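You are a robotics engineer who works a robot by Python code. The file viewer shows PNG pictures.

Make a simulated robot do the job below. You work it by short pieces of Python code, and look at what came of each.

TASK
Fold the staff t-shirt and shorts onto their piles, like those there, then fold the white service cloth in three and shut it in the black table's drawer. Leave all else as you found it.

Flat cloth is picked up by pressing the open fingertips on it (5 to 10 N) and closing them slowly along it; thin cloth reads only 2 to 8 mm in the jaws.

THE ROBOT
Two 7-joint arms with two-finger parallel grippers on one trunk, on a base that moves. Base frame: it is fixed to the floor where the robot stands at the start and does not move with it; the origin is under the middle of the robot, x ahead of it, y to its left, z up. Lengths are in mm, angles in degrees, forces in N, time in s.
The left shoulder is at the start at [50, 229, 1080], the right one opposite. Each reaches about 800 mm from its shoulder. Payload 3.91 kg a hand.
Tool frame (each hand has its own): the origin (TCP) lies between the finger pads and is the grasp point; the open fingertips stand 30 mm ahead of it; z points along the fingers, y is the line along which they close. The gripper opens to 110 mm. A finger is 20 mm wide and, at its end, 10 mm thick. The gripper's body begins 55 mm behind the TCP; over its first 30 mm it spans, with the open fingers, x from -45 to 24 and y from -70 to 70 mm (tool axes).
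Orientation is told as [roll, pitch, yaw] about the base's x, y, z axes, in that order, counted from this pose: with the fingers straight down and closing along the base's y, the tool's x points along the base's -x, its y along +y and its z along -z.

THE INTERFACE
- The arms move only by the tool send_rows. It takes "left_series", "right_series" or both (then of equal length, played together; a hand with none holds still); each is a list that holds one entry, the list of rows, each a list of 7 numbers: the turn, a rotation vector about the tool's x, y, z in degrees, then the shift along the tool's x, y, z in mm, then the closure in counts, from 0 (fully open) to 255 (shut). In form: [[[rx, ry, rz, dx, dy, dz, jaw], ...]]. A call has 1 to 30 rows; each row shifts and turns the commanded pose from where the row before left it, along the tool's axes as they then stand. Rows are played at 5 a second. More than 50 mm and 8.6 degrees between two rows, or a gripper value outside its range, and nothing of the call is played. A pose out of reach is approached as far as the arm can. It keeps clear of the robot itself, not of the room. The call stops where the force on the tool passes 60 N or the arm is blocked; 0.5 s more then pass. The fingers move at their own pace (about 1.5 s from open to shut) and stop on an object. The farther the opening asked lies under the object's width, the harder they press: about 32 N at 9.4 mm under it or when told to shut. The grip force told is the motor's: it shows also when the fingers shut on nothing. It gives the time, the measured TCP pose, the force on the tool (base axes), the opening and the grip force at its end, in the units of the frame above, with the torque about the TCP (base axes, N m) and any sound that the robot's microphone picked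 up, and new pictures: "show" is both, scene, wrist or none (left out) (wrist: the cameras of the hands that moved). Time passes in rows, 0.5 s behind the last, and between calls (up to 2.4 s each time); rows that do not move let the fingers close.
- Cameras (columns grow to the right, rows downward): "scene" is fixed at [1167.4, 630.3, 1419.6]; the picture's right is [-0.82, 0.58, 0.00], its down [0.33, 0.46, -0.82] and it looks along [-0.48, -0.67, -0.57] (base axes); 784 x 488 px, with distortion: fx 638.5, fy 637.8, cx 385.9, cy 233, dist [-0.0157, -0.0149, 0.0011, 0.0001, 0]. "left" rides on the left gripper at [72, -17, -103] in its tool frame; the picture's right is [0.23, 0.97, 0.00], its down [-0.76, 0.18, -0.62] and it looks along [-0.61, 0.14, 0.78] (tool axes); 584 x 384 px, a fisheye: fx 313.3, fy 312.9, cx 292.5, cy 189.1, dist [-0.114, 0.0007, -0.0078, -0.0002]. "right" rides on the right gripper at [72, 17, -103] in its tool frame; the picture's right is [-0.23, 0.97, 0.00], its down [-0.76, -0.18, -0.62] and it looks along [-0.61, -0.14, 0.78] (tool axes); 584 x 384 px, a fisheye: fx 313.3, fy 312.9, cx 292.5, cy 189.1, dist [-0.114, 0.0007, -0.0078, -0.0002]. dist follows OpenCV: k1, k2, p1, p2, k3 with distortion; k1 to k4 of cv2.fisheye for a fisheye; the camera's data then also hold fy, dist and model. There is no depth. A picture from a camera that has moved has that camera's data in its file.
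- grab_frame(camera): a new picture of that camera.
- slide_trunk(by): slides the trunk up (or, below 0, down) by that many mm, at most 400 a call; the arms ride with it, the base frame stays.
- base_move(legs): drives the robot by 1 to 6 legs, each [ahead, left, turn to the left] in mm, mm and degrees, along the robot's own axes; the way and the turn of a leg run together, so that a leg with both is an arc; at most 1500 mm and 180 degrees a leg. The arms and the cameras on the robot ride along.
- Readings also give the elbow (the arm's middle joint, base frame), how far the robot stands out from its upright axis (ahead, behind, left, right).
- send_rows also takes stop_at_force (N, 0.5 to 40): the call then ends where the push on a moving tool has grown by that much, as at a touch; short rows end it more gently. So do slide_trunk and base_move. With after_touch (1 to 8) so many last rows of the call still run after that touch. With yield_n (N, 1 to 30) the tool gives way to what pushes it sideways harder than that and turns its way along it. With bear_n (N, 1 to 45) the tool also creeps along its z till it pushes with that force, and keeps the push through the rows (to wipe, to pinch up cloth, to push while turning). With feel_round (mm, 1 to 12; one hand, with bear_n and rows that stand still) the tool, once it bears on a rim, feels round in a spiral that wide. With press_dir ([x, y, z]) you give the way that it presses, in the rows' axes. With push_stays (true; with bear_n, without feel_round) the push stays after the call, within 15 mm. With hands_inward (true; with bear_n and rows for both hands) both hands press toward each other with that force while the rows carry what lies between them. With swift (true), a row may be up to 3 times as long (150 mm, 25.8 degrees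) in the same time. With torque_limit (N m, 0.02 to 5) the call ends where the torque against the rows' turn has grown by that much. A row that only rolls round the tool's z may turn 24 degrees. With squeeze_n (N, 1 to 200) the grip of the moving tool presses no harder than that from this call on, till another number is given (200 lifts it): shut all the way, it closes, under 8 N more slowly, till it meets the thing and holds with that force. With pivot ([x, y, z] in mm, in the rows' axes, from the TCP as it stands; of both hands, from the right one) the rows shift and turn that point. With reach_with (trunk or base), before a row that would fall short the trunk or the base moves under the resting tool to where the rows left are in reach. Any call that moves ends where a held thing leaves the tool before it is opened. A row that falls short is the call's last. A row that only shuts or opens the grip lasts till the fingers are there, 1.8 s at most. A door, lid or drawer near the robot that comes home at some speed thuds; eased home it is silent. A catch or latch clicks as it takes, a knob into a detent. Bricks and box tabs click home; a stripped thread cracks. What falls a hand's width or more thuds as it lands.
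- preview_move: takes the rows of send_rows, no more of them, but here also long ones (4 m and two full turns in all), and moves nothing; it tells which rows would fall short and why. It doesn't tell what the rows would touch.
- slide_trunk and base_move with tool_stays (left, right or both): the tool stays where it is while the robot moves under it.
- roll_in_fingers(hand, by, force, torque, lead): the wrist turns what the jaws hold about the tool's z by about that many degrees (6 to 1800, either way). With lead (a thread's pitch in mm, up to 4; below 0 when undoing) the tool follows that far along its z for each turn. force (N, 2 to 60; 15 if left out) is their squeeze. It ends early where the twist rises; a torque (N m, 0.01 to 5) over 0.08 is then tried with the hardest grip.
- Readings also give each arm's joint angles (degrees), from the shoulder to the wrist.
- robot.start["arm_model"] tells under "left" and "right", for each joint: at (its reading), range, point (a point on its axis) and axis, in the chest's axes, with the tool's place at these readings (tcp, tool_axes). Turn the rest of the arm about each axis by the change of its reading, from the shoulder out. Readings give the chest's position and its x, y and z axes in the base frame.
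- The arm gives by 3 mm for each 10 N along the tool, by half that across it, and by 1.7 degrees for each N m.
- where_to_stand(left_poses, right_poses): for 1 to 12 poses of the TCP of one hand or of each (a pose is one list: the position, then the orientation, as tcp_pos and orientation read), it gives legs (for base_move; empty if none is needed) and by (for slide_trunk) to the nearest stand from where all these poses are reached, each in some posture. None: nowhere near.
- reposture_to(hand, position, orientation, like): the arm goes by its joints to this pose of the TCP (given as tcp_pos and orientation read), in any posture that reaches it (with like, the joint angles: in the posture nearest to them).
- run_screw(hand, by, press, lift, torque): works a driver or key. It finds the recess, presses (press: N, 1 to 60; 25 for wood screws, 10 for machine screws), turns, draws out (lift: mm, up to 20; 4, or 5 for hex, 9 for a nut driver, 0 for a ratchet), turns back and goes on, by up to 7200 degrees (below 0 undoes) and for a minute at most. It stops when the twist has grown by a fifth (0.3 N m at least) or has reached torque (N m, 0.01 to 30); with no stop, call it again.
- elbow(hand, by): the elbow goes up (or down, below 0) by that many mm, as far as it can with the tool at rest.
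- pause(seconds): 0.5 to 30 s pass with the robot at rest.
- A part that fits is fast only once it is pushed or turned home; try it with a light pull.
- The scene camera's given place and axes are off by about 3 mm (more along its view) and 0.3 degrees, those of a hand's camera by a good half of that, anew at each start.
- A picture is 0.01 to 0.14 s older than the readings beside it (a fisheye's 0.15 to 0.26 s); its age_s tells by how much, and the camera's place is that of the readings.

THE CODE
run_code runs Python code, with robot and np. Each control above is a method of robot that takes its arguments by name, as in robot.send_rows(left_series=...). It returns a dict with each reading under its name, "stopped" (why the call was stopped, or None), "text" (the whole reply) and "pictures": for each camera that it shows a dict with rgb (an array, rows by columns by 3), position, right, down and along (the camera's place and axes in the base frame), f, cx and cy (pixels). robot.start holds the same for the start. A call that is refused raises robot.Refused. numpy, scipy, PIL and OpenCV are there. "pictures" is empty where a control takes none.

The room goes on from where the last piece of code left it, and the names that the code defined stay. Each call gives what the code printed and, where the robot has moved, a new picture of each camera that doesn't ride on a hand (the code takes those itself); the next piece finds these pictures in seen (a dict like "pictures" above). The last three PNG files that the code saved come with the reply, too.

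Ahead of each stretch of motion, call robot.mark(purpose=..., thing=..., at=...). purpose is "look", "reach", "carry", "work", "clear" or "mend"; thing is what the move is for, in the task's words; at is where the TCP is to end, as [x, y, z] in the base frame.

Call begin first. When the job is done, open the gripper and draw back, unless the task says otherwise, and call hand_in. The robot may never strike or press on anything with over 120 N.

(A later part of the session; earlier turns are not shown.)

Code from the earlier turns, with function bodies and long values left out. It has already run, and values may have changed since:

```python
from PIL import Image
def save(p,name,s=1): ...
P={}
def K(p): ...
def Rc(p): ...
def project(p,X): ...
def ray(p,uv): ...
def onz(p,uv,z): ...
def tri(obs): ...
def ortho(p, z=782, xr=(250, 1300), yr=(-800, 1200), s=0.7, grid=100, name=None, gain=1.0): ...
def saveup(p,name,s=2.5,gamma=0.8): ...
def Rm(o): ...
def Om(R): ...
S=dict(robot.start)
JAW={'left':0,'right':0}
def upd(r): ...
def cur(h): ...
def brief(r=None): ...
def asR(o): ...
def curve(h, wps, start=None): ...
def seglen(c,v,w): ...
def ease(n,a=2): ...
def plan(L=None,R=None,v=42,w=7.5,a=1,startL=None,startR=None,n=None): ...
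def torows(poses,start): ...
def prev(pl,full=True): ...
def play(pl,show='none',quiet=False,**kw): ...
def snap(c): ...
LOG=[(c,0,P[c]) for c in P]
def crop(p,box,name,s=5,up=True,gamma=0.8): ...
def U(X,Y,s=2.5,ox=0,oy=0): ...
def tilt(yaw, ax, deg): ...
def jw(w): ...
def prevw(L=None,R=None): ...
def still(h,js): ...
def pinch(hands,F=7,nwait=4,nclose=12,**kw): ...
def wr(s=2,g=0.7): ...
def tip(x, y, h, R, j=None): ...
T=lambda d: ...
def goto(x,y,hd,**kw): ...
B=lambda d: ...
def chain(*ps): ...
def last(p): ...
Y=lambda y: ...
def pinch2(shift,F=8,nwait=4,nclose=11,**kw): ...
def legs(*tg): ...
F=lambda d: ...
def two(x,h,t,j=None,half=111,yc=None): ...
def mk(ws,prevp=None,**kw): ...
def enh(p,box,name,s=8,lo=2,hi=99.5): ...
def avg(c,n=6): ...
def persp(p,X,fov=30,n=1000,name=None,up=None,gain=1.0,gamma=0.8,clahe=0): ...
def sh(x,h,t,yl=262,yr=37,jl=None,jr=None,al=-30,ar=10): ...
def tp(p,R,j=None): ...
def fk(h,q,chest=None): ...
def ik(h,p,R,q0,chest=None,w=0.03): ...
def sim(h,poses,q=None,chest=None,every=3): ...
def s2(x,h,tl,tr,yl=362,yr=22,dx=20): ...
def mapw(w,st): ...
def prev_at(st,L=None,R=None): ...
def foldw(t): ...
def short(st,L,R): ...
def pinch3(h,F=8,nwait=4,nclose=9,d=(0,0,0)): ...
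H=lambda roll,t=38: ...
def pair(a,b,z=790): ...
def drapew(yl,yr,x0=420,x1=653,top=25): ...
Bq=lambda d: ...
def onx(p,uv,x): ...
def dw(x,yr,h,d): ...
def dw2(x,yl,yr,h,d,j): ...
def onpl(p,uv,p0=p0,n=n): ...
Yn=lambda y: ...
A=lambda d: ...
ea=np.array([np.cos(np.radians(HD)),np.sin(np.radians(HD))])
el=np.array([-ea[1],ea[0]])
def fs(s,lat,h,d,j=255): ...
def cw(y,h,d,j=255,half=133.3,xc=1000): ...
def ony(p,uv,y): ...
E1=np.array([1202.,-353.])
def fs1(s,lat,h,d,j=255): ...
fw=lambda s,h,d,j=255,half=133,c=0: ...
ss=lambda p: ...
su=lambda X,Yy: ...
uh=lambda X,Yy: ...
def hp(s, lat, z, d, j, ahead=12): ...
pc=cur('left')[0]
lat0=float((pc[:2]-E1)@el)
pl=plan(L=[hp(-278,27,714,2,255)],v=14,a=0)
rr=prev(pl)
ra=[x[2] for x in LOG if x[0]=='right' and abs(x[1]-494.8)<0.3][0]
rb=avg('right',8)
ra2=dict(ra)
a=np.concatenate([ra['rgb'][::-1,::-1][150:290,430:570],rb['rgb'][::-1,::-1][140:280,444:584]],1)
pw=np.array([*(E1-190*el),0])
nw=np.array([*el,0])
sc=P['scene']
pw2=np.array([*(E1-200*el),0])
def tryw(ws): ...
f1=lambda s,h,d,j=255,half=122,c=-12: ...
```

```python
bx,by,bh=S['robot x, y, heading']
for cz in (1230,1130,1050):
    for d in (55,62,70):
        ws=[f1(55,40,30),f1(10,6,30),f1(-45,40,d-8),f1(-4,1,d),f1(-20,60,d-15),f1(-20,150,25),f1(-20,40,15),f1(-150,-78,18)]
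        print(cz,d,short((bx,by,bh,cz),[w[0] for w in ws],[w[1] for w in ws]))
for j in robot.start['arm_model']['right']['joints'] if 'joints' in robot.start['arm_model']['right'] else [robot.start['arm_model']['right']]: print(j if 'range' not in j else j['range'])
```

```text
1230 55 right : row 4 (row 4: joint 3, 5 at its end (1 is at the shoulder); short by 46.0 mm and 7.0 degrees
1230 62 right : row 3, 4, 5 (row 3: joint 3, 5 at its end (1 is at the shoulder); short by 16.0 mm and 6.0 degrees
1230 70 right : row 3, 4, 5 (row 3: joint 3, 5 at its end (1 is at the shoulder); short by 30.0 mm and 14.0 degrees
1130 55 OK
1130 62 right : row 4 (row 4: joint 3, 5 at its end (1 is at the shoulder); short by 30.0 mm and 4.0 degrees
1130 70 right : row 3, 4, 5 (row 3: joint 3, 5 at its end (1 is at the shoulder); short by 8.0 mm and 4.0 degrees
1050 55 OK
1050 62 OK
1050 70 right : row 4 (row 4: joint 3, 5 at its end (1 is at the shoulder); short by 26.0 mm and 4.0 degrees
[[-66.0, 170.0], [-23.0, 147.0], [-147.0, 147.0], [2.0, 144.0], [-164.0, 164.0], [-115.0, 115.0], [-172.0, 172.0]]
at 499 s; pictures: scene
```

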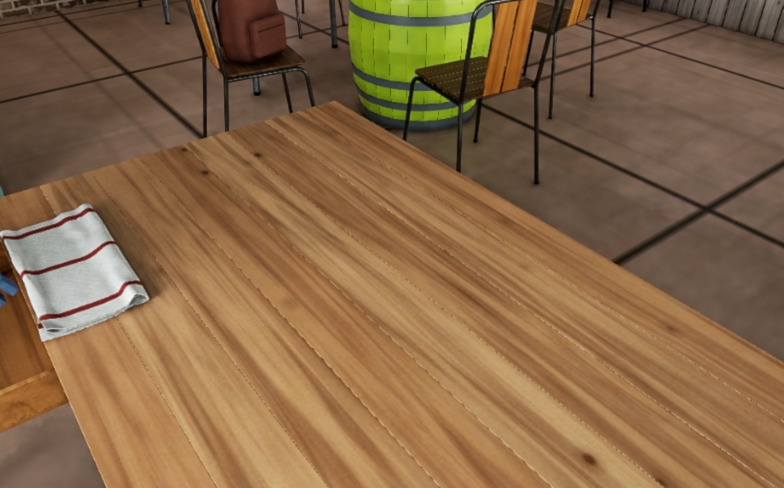

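```python
for d in (56,60):
    ws=[f1(64,40,30),f1(20,6,30),f1(-50,35,d-6),f1(-4,1,d),f1(-20,60,d-15),f1(-20,150,25),f1(-20,40,15),f1(-150,-78,18)]
    print(d,short((bx,by,bh,1080),[w[0] for w in ws],[w[1] for w in ws]))
f1=lambda s,h,d,j=255,half=120,c=-12:(fs1(s,c+half,h,d,j),fs1(s,c-half,h,d,j))
pl0=cur('left'); pr0=cur('right'); jr=JAW['right']
p1=plan(L=[(pl0[0],pl0[1],jw(27))],n=3); p1['right']=[(pr0[0],pr0[1],jr)]*len(p1['left'])
p2=plan(L=[hp(-279,28,775,3,jw(27)),fs1(-200,55,90,12,jw(20)),f1(64,168,30,jw(4))[0]],R=[f1(64,168,30,jw(4))[1]],v=42,**last(p1))
pl=chain(p1,p2); print(len(pl['left']))
rr=prev(pl)
if 'every row' in rr['text']:
    robot.mark(purpose='reach',thing='white service cloth (folded)',at=[1156,-462,820])
    r=play(pl,quiet=True)
    if not r['stopped']:
        wr(1.6,0.75); LTOP,RTOP=P['left'],P['right']
        r=upd(robot.slide_trunk(by=-148))
    brief(r)
```

```text
56 OK
60 OK
16
every row is in reach
t 506.5 stopped: None base [1732.0, -307.1, -178.4] chest [1731.6, -311.4, 1082.8]
  left [1155.1, -455.5, 824.3] [29.9, 0.6, 90.6] F [0.0, 0.5, -0.9] w 4.2 g 0.0 q [86.7, 31.3, -102.3, 90.8, 58.0, -63.4, -20.5] el [1415.3, -690.9, 1060.4]
  right [1151.3, -222.9, 826.1] [29.9, -0.2, 91.5] F [-0.1, 0.1, 0.4] w 4.9 g 0.2 q [91.0, 26.1, -108.1, 89.7, -119.5, 61.6, -14.6] el [1386.3, 28.6, 1082.7]
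  > stops so far: 2
at 506 s; pictures: scene, l.png, r.png
```

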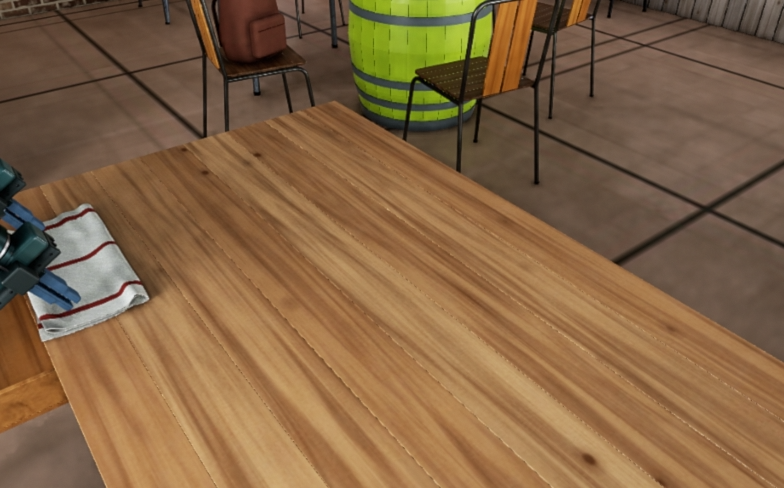

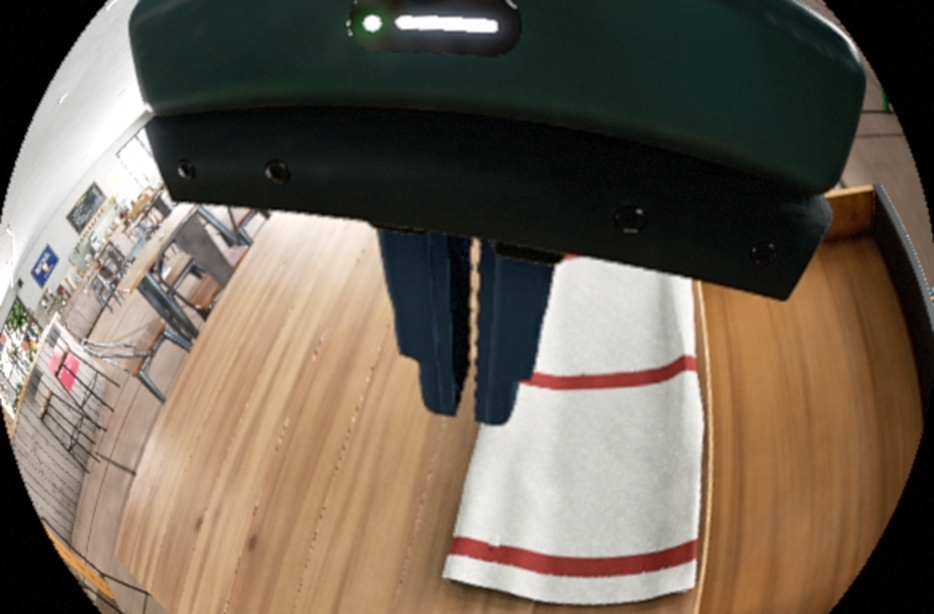

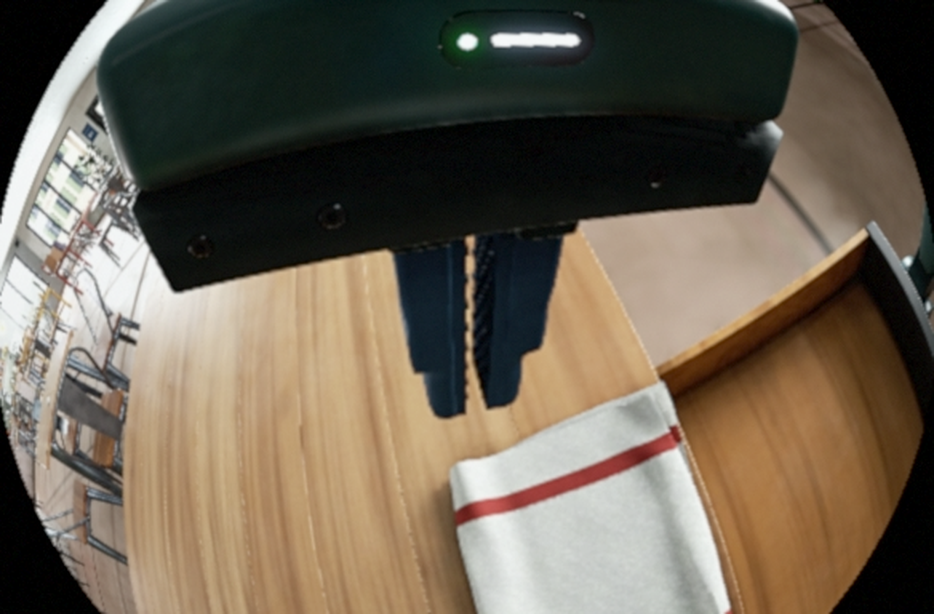

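```python
for nm,u1,u2 in [('floor',(872,236),(859,278)),('top',(874,191),(868,239))]:
    X,e=tri([(LTOP,U(*u1,1.6)),(RTOP,U(*u2,1.6))]); print(nm,X.round(),ss(X),e)
j=JAW['left']
pl=mk([f1(63,12,30,j)],n=2)
robot.mark(purpose='work',thing='white service cloth (slide its edge over the table edge)',at=[1196,-459,815])
r=play(pl,quiet=True)
a={}
for h in('left','right'):
    R=cur(h)[1]; dl=R.T@np.array([*(-ea),0.])
    steps=np.array([2,4,6,6,6,6,6,4,2])*41/42
    a[h+'_series']=[still(h,[JAW[h]]*3)+[[0,0,0,*map(float,dl*k),int(JAW[h])] for k in steps]]
r=upd(robot.send_rows(bear_n=4,press_dir=[float(x) for x in cur('left')[1].T@[0,0,-1.]],show='none',**a)); brief(r)
wr(1.6,0.8)
sc=avg('scene',4); Image.fromarray(sc['rgb'][170:380,0:200]).resize((800,840),Image.BICUBIC).save('s.png')
```

```text
floor [1424. -157.  676.] (-227, -190, -104) [1.9, 1.9]
top [1426. -155.  737.] (-229, -192, -43) [3.1, 3.1]
t 510.1 stopped: None base [1732.0, -307.1, -178.4] chest [1731.8, -311.4, 1082.8]
  left [1195.1, -459.8, 814.3] [30.5, -0.1, 91.5] F [-1.4, 0.2, 4.7] w 3.4 g 0.1 q [85.1, 36.0, -102.8, 101.3, 52.3, -65.8, -12.8] el [1428.3, -712.3, 1056.2]
  right [1190.2, -220.3, 815.7] [30.1, 0.2, 91.3] F [-0.6, -0.3, 3.0] w 4.3 g 0.1 q [90.0, 29.4, -108.9, 99.2, -124.8, 63.9, -7.2] el [1394.1, 43.5, 1076.6]
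  > left joints allow a turn about the tool's z of: [180.0, -250.0]
  > right joints allow a turn about the tool's z of: [220.0, -180.0]
  > stops so far: 2
at 510 s; pictures: scene, l.png, r.png, s.png
```

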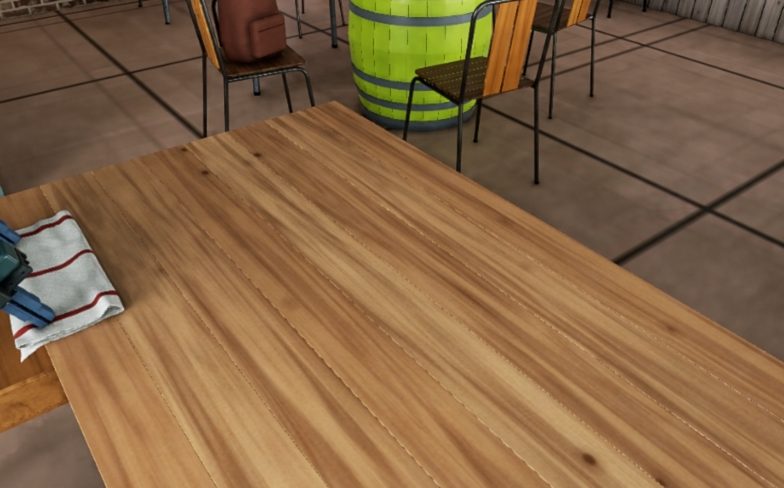

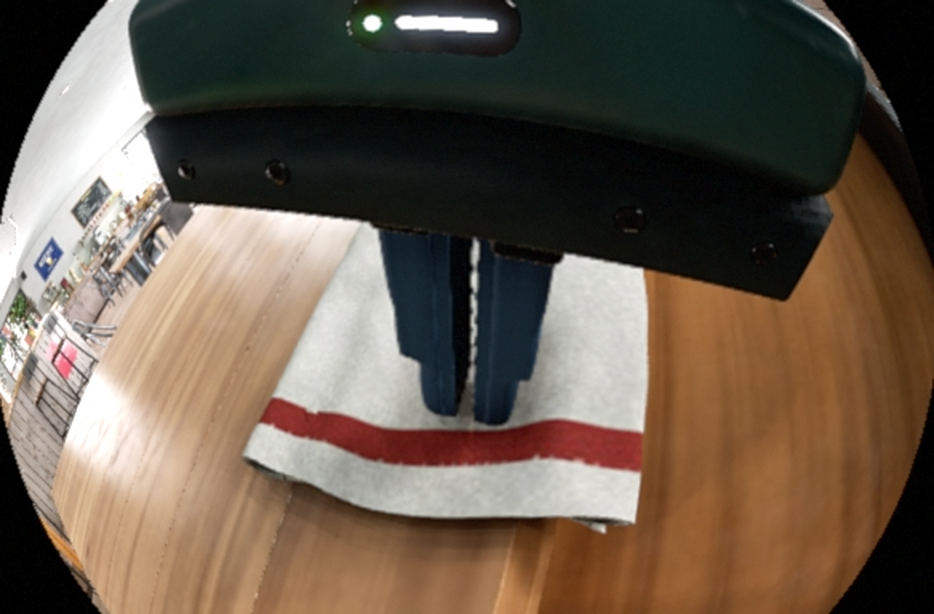

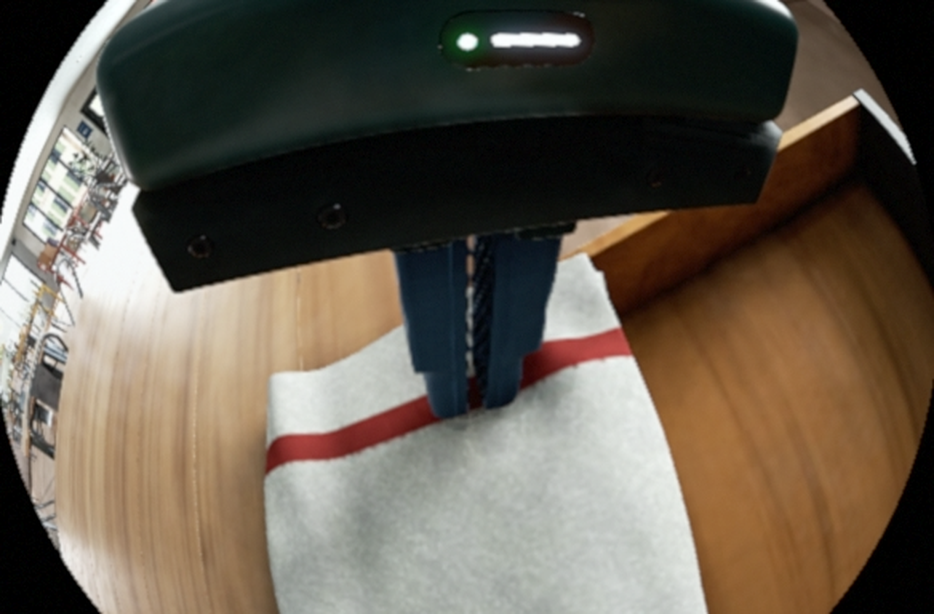

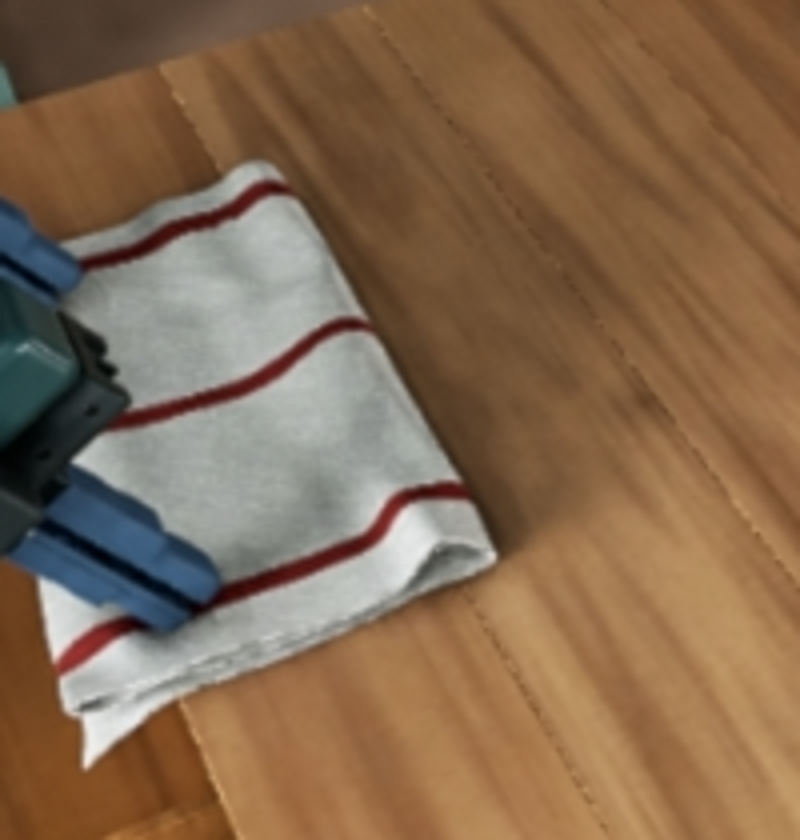

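```python
sc=avg('scene',8); l=avg('left',6); r_=avg('right',6)
su=lambda X,Yy:(X/4-.5,170+Yy/4-.5)
def onlat(p,uv,lat): return onpl(p,uv,np.array([*(E1+lat*el),0]),nw)
for nm,uv in [('table edge',(184,703)),('P corner',(86,770)),('fold corner',(66,712)),('far',(496,562))]:
    print(nm,ss(onlat(sc,su(*uv),-171)))
print('left fold corner',ss(onlat(l,U(635,522,1.6),146)),'P corner',ss(onlat(l,U(604,532,1.6),146)),'edge',ss(onz(l,U(512,560,1.6),780)))
for z in (770,780,790):
    print(z,'L fold at hand',ss(onz(l,U(645,400,1.6),z)),'R fold at hand',ss(onz(r_,U(633,345,1.6),z)))
X,e=tri([(r_,U(628,340,1.6)),(sc,su(58,668))]); print('fold at stripe R',ss(X),e)
```

```text
table edge (13, -171, -5)
P corner (-24, -171, -16)
fold corner (-22, -171, 11)
far (126, -171, 2)
left fold corner (-30, 146, -4) P corner (-19, 146, -13) edge (1, 158, 0)
770 L fold at hand (-28, 106, -10) R fold at hand (-27, -131, -10)
780 L fold at hand (-30, 112, 0) R fold at hand (-27, -126, 0)
790 L fold at hand (-33, 118, 10) R fold at hand (-27, -121, 10)
fold at stripe R (-23, -129, -2) [3.2, 3.2]
at 510 s; pictures: none, as the robot has not moved
```

```python
a={}
for h,tot in(('left',9),('right',5)):
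    R=cur(h)[1]; dl=R.T@np.array([*(-ea),0.])
    a[h+'_series']=[[[0,0,0,*map(float,dl*tot/3),int(JAW[h])] for k in range(3)]]
r=upd(robot.send_rows(bear_n=4,press_dir=[float(x) for x in cur('left')[1].T@[0,0,-1.]],show='none',**a))
f1=lambda s,h,d,j=255,half=124,c=-12:(fs1(s,c+half,h,d,j),fs1(s,c-half,h,d,j))
p1=mk([f1(8,30,33,jw(6),121),f1(-40,46,47,jw(45),123),f1(-62,30,58,jw(90))],v=26,w=7)
p2=mk([f1(-30,15,60,jw(90)),f1(-1.5,2,60,jw(90))],p1,v=20)
pl=chain(p1,p2); print(len(p1['left']),len(p2['left']))
rr=prev(pl)
if 'every row' in rr['text']:
    robot.mark(purpose='reach',thing='white service cloth (overhanging edge)',at=[1232,-464,797])
    play(pl); wr(1.6,0.8)
    sc=avg('scene',6); Image.fromarray(sc['rgb'][230:400,0:160]).resize((960,1020),Image.BICUBIC).save('s.png')
```

```text
6 5
every row is in reach
t 514.2 stopped: None base [1732.1, -311.1, -178.6] chest [1731.4, -311.4, 1082.8]
  left [1230.2, -464.4, 795.9] [59.6, 0.1, 91.7] F [-0.2, 0.6, -0.2] w 90.3 g 0.1 q [75.6, 39.3, -111.9, 115.6, 1.8, -73.9, 16.3] el [1451.0, -731.3, 1014.2]
  right [1227.0, -217.0, 794.2] [59.8, 0.0, 91.1] F [0.4, -0.6, -0.3] w 90.9 g 0.0 q [103.2, 11.3, -146.4, 113.6, -163.9, 72.0, 52.8] el [1375.5, -39.1, 1138.1]
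  > left joints allow a turn about the tool's z of: [220.0, -240.0]
  > right joints allow a turn about the tool's z of: [120.0, -220.0]
  > stops so far: 2
at 514 s; pictures: scene, l.png, r.png, s.png
```

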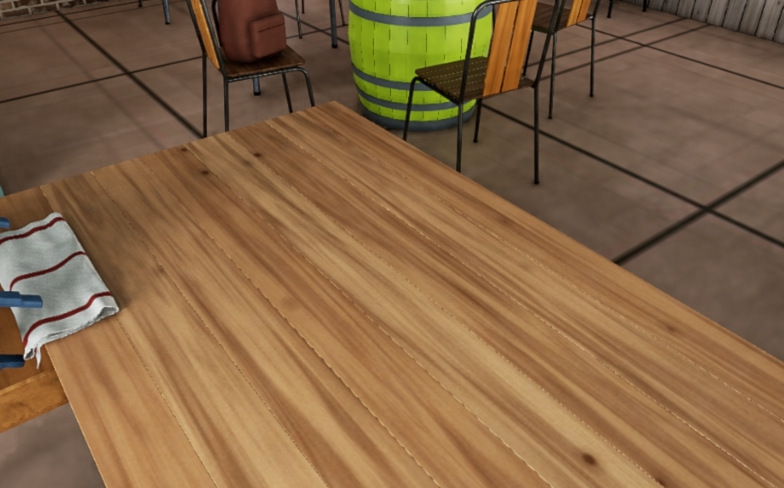

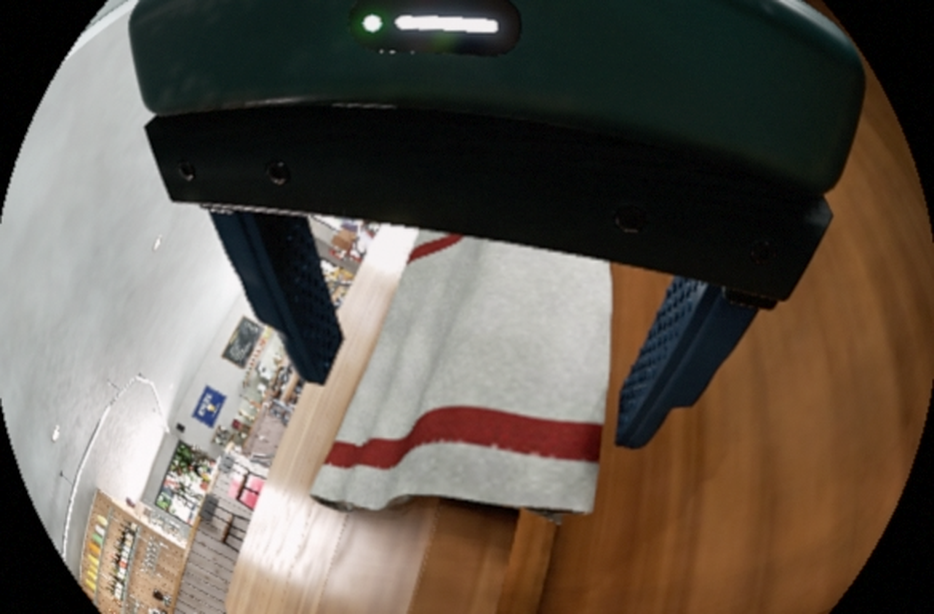

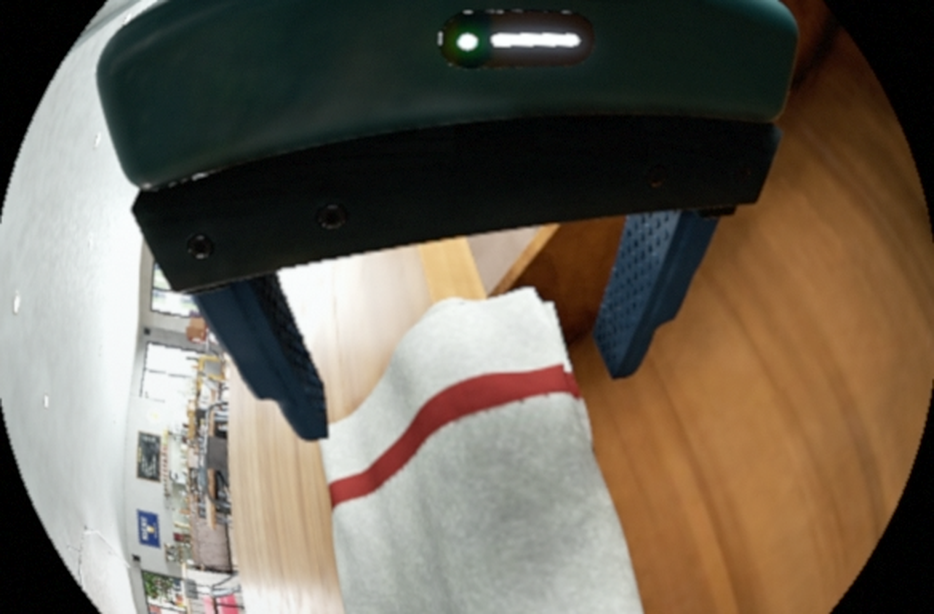

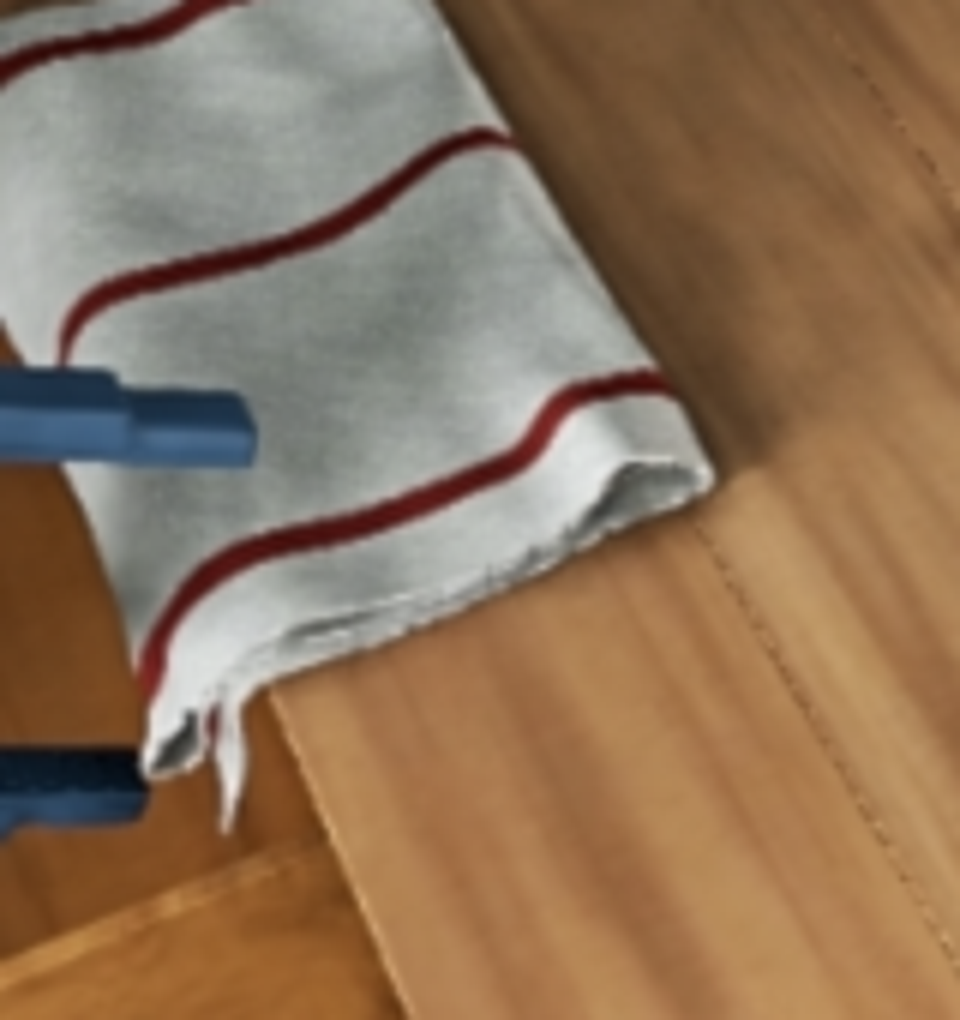

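```python
l=avg('left',8); r_=avg('right',8); sc=avg('scene',10)
su=lambda X,Yy:(X/6-.5,230+Yy/6-.5)
ssf=lambda p:(round(float((p[:2]-E1)@ea),1),round(float((p[:2]-E1)@el),1),round(float(p[2]-780),1))
for nm,a,b in [('P corner',(226,835),(553,303)),('fold corner',(146,776),(533,288))]:
    X,e=tri([(sc,su(*a)),(r_,U(*b,1.6))]); print(nm,ssf(X),e)
for nm,q,uvs in [('edge R',r_,[(421,245),(431,298)]),('edge L',l,[(519,515),(504,608)])]:
    print(nm,[ssf(onz(q,U(*uv,1.6),780)) for uv in uvs])
print('bottom R',[ssf(onz(r_,U(*uv,1.6),750)) for uv in [(468,238),(486,294)]],'L',[ssf(onz(l,U(*uv,1.6),750)) for uv in [(558,530),(541,608)]])
print('R: P corner on lat',ssf(onlat(r_,U(553,303,1.6),-171)),'fold',ssf(onlat(r_,U(533,288,1.6),-171)))
print('scene: P',ssf(onlat(sc,su(226,835),-171)),'fold',ssf(onlat(sc,su(146,776),-171)),'edge',ssf(onlat(sc,su(272,688),-171)),'lower tip',ssf(onlat(sc,su(146,778),-146)))
a=np.concatenate([l['rgb'][::-1,::-1][230:350,290:410],r_['rgb'][::-1,::-1][165:285,290:410]],1)
Image.fromarray((255*(a/255.)**0.75).astype(np.uint8)).resize((1680,840),Image.BICUBIC).save('w.png')
print(ssf(l['position']),ssf(r_['position']))
for lat in (140,146): print(lat,'L P',ssf(onlat(l,U(562,523,1.6),lat)),'fold',ssf(onlat(l,U(592,513,1.6),lat)))
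```

```text
P corner (-11.6, -171.7, -40.6) [3.3, 3.3]
fold corner (-22.1, -164.8, -20.1) [3.3, 3.3]
edge R [(1.3, -207.9, 0.0), (3.4, -181.1, 0.0)]
edge L [(-41.2, 157.3, 0.0), (-43.8, 178.4, 0.0)]
bottom R [(5.4, -227.1, -30.0), (6.4, -193.1, -30.0)] L [(-16.7, 149.9, -30.0), (-16.8, 174.4, -30.0)]
R: P corner on lat (-16.0, -171.0, -39.8) fold (-20.8, -171.0, -26.5)
scene: P (-8.8, -171.0, -39.1) fold (-18.9, -171.0, -13.0) edge (12.3, -171.0, -2.7) lower tip (-20.0, -146.0, -33.6)
(-124.2, 184.6, 54.2) (-109.4, -63.3, 82.4)
140 L P (4.9, 140.0, -48.1) fold (-13.0, 140.0, -45.0)
146 L P (-12.4, 146.0, -34.3) fold (-28.0, 146.0, -31.7)
at 514 s; pictures: w.png
```

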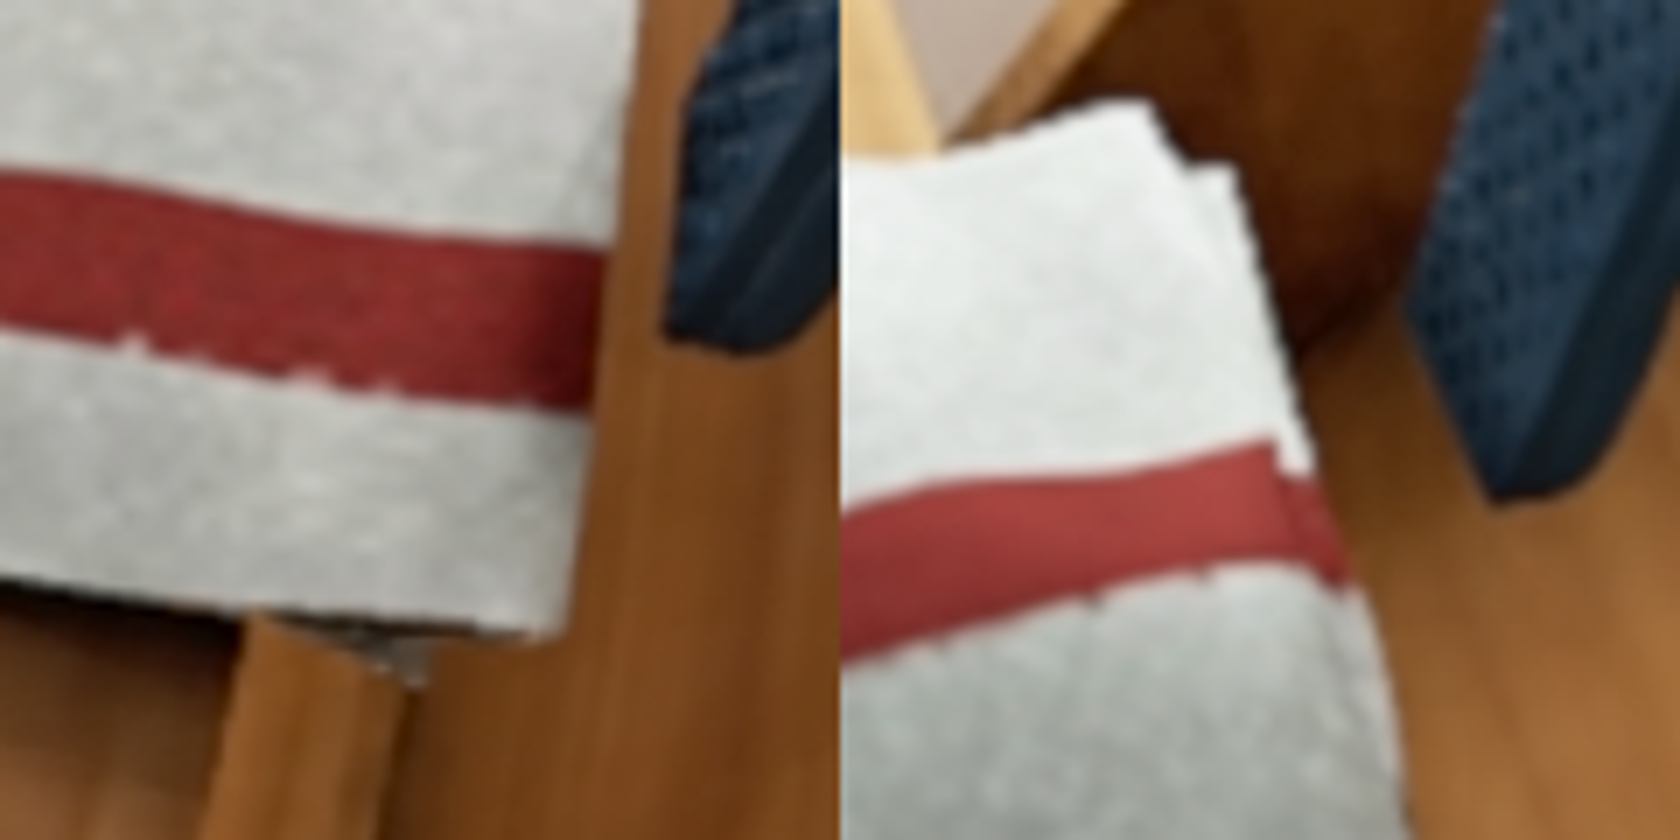

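```python
def lw(s,z,w,d=59):   # waypoint from the lower fingertip's inner corner
    n=np.array([np.cos(np.radians(d)),np.sin(np.radians(d))]); C=np.array([s,z])+n*w/2
    return f1(C[0],C[1],d,jw(w))
p1=mk([lw(-23,-49,90),lw(-12,-56,90),lw(-1,-55,90)],v=12)
p2=mk([lw(-1,-43,88),lw(-11,-31,82),lw(-21,-19,74),lw(-24,-12,68)],p1,v=10)
p3=mk([lw(-2.5,-11,60)],p2,v=9)
pl=chain(p1,p2,p3); print([len(p['left']) for p in (p1,p2,p3)])
rr=prev(pl)
if 'every row' in rr['text']:
    robot.mark(purpose='reach',thing='white service cloth (overhanging edge)',at=[1218,-464,810])
    play(pl); wr(1.6,0.8)
    sc=avg('scene',6); Image.fromarray(sc['rgb'][230:400,0:160]).resize((960,1020),Image.BICUBIC).save('s.png')
```

```text
[4, 6, 4]
right hand would fall short: row 2 (row 2: joint 3, 5 at its end (1 is at the shoulder); short by 12.0 mm and 1.0 degrees; another posture of the arm reaches the last pose; with reach_with the robot looks for a place from which the rows are in reach)
at 514 s; pictures: scene
```

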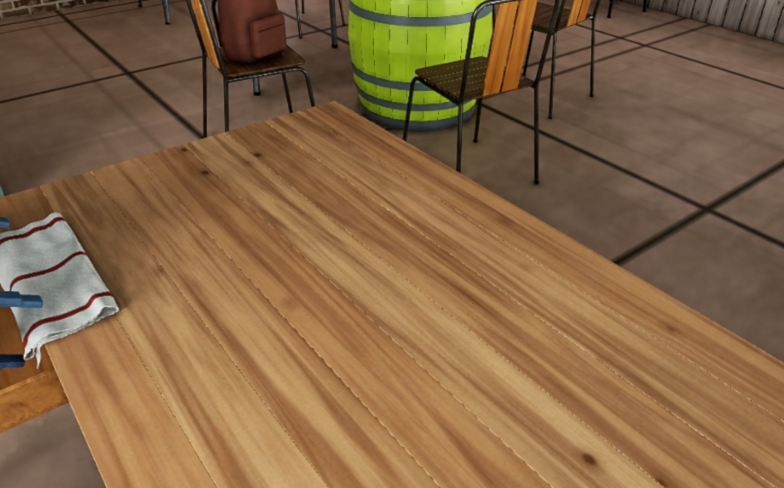

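```python
p1=mk([lw(-24,-48,90,57),lw(-12,-57,90,56),lw(-1,-56,90,56.5)],v=12)
p2=mk([lw(-1,-44,88,58),lw(-11,-32,82,59),lw(-21,-20,74,59),lw(-24,-13,68,59)],p1,v=10)
p3=mk([lw(-2.5,-11,60,60)],p2,v=9)
pl=chain(p1,p2,p3); print([len(p['left']) for p in (p1,p2,p3)])
rr=prev(pl)
if 'every row' in rr['text']:
    robot.mark(purpose='reach',thing='white service cloth (overhanging edge)',at=[1218,-464,810])
    play(pl); wr(1.6,0.8)
    sc=avg('scene',6); Image.fromarray(sc['rgb'][230:400,0:160]).resize((960,1020),Image.BICUBIC).save('s.png')
```

```text
[5, 6, 4]
every row is in reach
t 517.8 stopped: None base [1732.2, -311.1, -178.6] chest [1731.8, -311.5, 1083.3]
  left [1219.2, -464.6, 808.9] [59.9, -0.1, 91.4] F [0.5, -0.6, -0.8] w 60.3 g 0.0 q [76.7, 39.6, -110.2, 115.1, 3.7, -72.8, 14.5] el [1450.0, -729.9, 1018.3]
  right [1214.1, -216.3, 809.4] [60.0, -0.1, 92.3] F [4.1, -0.2, 1.4] w 60.7 g 1.1 q [105.2, 13.0, -145.8, 113.0, -164.0, 68.9, 50.4] el [1376.2, -32.0, 1146.4]
  > left joints allow a turn about the tool's z of: [220.0, -240.0]
  > right joints allow a turn about the tool's z of: [120.0, -220.0]
  > stops so far: 2
at 518 s; pictures: scene, l.png, r.png, s.png
```

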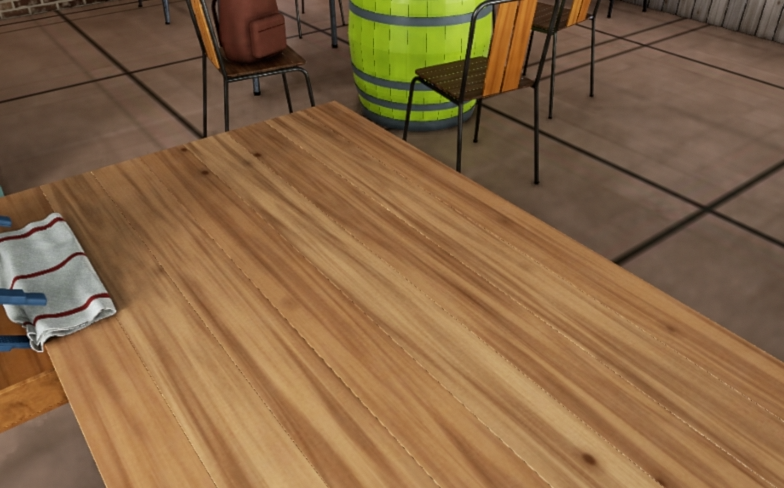

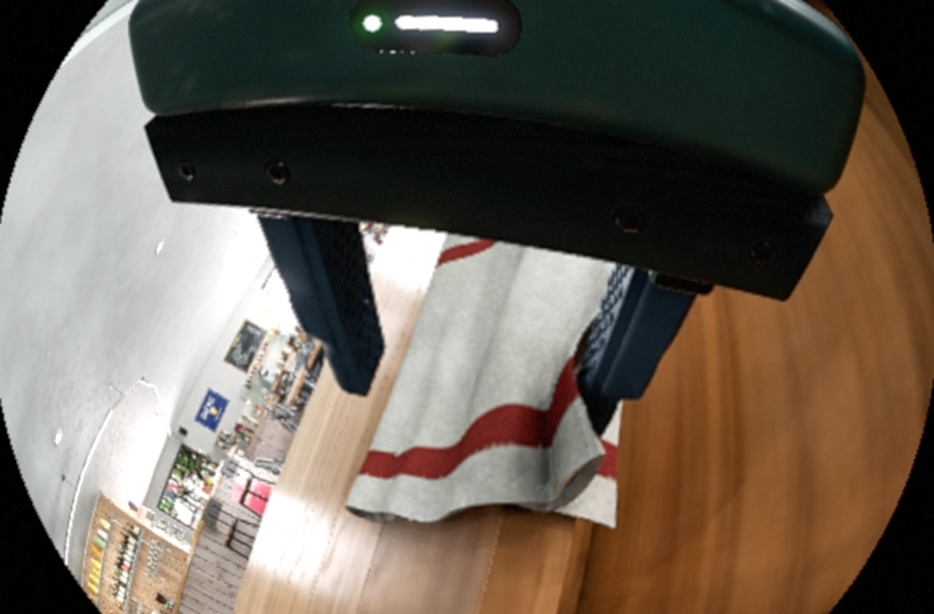

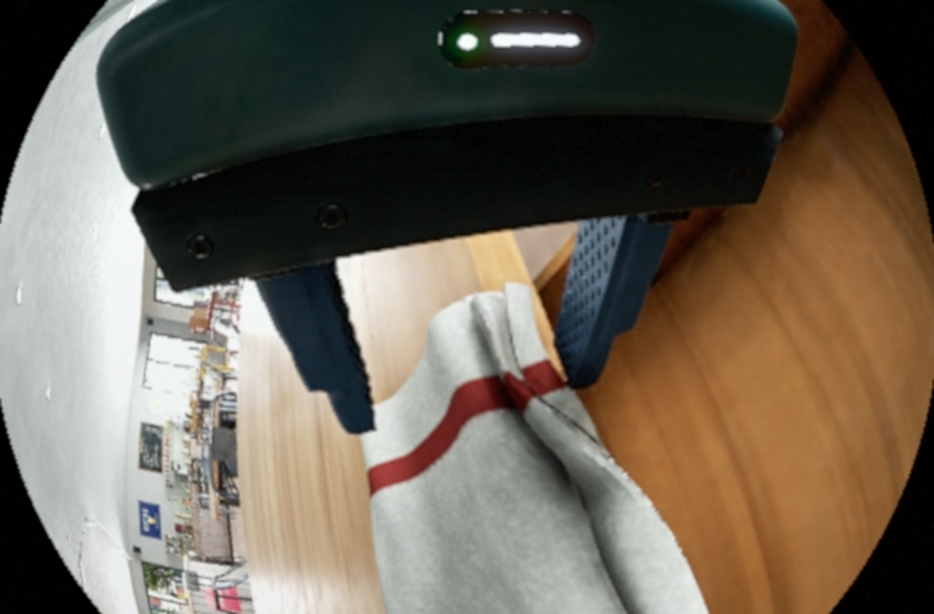

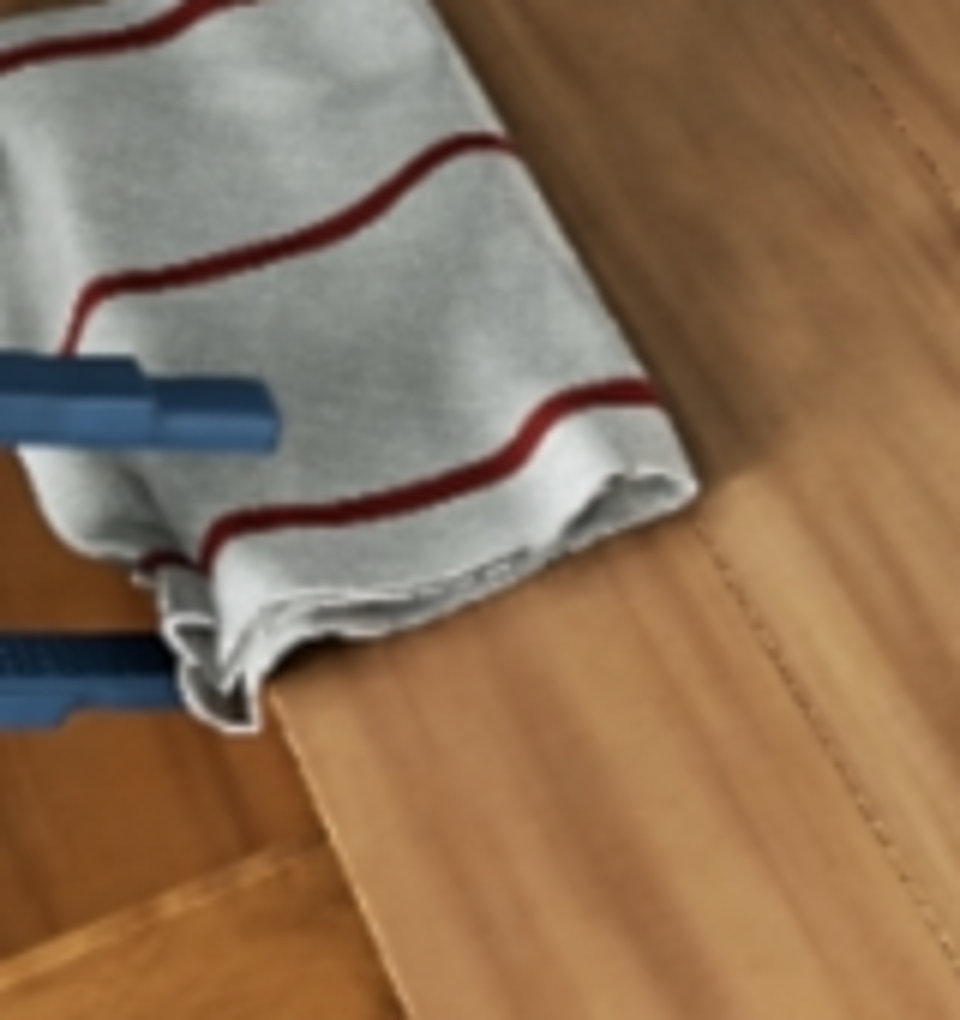

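```python
p1=mk([lw(-26,-8,58,57),lw(-52,8,52,52),lw(-30,42,46,46),lw(40,38,42,42),lw(72,20,42,42)],v=24)
print(len(p1['left']))
rr=prev(p1)
if 'every row' in rr['text']:
    robot.mark(purpose='mend',thing='white service cloth (shorten the overhang)',at=[1138,-466,836])
    play(p1); wr(1.6,0.8)
    sc=avg('scene',6); Image.fromarray(sc['rgb'][230:400,0:160]).resize((960,1020),Image.BICUBIC).save('s.png')
```

```text
10
every row is in reach
t 520.3 stopped: None base [1732.1, -311.1, -178.6] chest [1731.5, -310.5, 1083.3]
  left [1137.1, -467.2, 837.0] [42.3, 0.0, 91.5] F [0.1, 0.5, 0.0] w 41.5 g 0.0 q [85.9, 34.0, -103.6, 94.9, 41.7, -59.9, -10.3] el [1424.8, -703.9, 1057.0]
  right [1129.3, -216.9, 837.4] [42.1, -0.2, 91.0] F [-0.2, 0.2, 1.0] w 41.4 g 0.1 q [102.1, 21.6, -126.5, 92.1, -130.0, 50.2, 5.7] el [1386.0, 6.3, 1133.0]
  > left joints allow a turn about the tool's z of: [190.0, -260.0]
  > right joints allow a turn about the tool's z of: [210.0, -190.0]
  > stops so far: 2
at 520 s; pictures: scene, l.png, r.png, s.png
```

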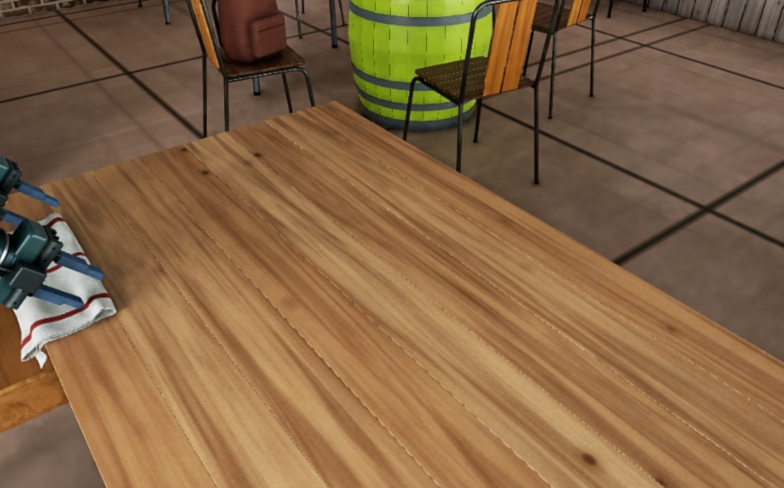

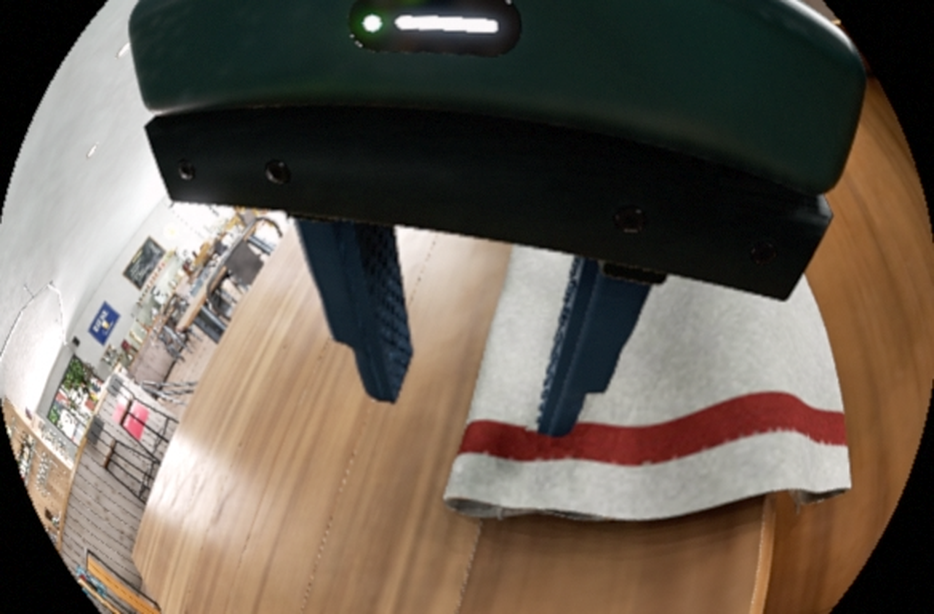

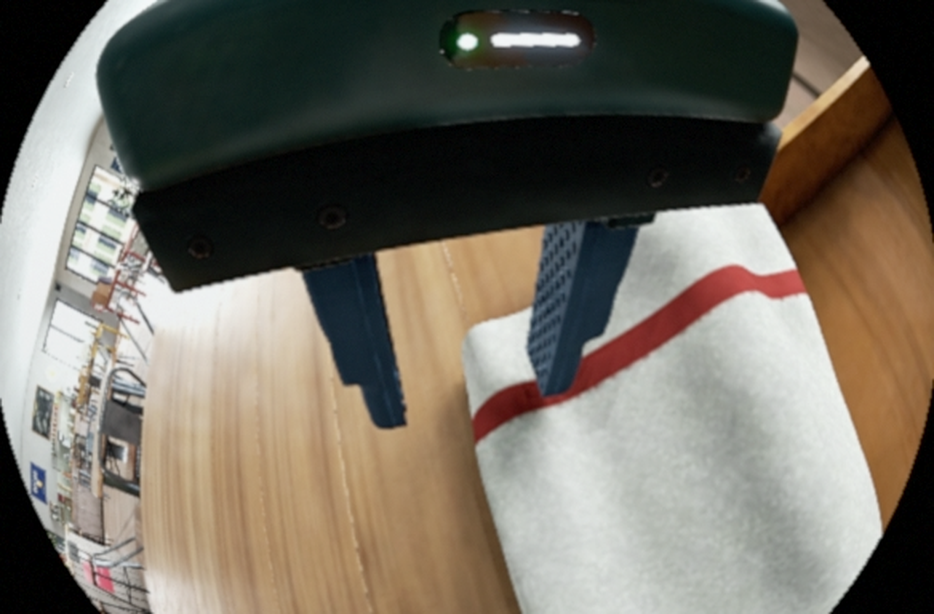

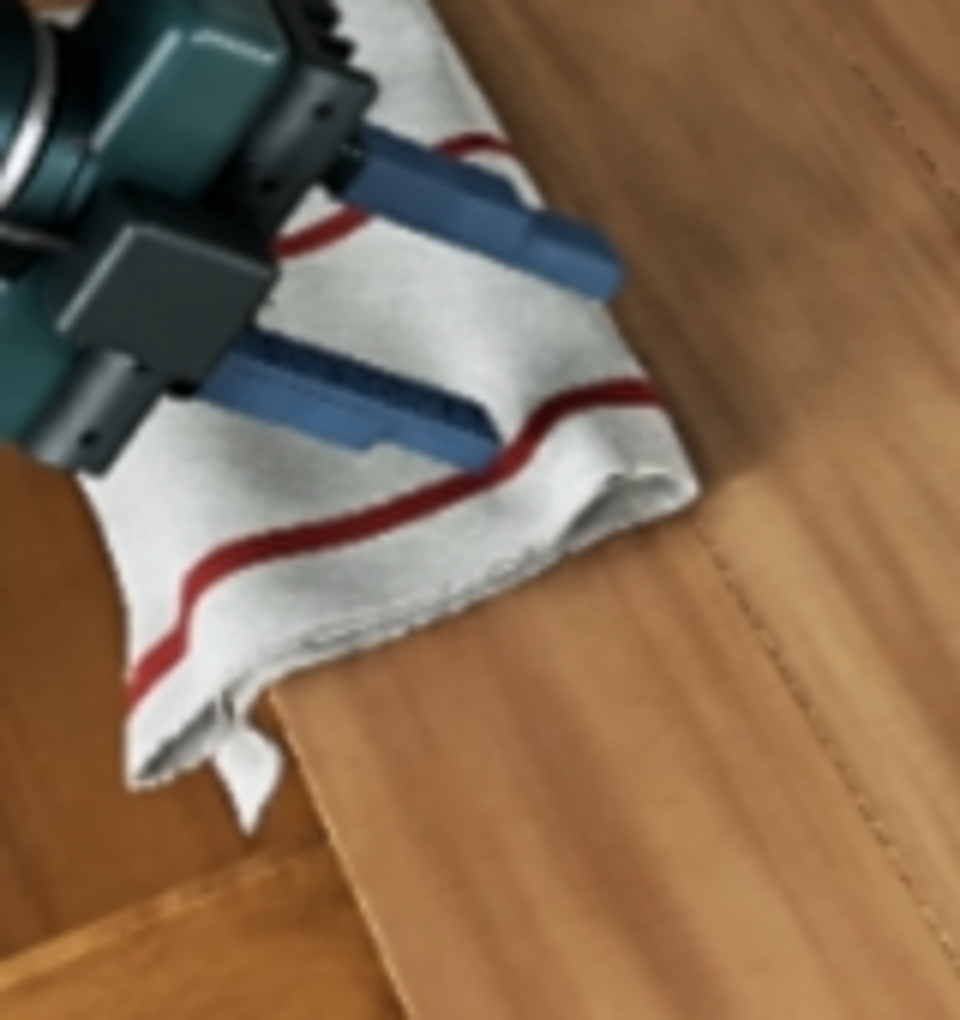

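```python
a={}
for h,tot in(('left',19),('right',21)):
    R=cur(h)[1]; dl=R.T@np.array([*ea,0.]); dn=R.T@np.array([0,0,-1.])
    a[h+'_series']=[[[0,0,0,*map(float,dn*3.5),int(round(JAW[h]))]]*2+still(h,[JAW[h]]*2)+[[0,0,0,*map(float,dl*tot*k/14),int(round(JAW[h]))] for k in (2,4,4,3,1)]]
r=upd(robot.send_rows(bear_n=4,press_dir=[float(x) for x in cur('left')[1].T@[0,0,-1.]],show='none',**a)); brief(r)
wr(1.6,0.8)
sc=avg('scene',6); Image.fromarray(sc['rgb'][230:400,0:160]).resize((960,1020),Image.BICUBIC).save('s.png')
```

```text
t 522.6 stopped: None base [1732.1, -311.1, -178.6] chest [1732.0, -310.5, 1083.3]
  left [1119.2, -466.0, 825.4] [42.3, 0.0, 91.5] F [1.6, -0.3, 3.9] w 41.1 g 0.1 q [84.4, 31.7, -103.3, 89.1, 42.1, -57.1, -12.3] el [1418.3, -691.7, 1051.1]
  right [1108.8, -217.5, 826.4] [42.2, -0.3, 90.9] F [1.5, 1.0, 3.0] w 41.0 g 0.1 q [99.4, 19.7, -126.2, 85.7, -129.0, 47.5, 2.8] el [1382.4, -0.9, 1118.3]
  > left joints allow a turn about the tool's z of: [190.0, -260.0]
  > right joints allow a turn about the tool's z of: [210.0, -190.0]
  > stops so far: 2
at 523 s; pictures: scene, l.png, r.png, s.png
```

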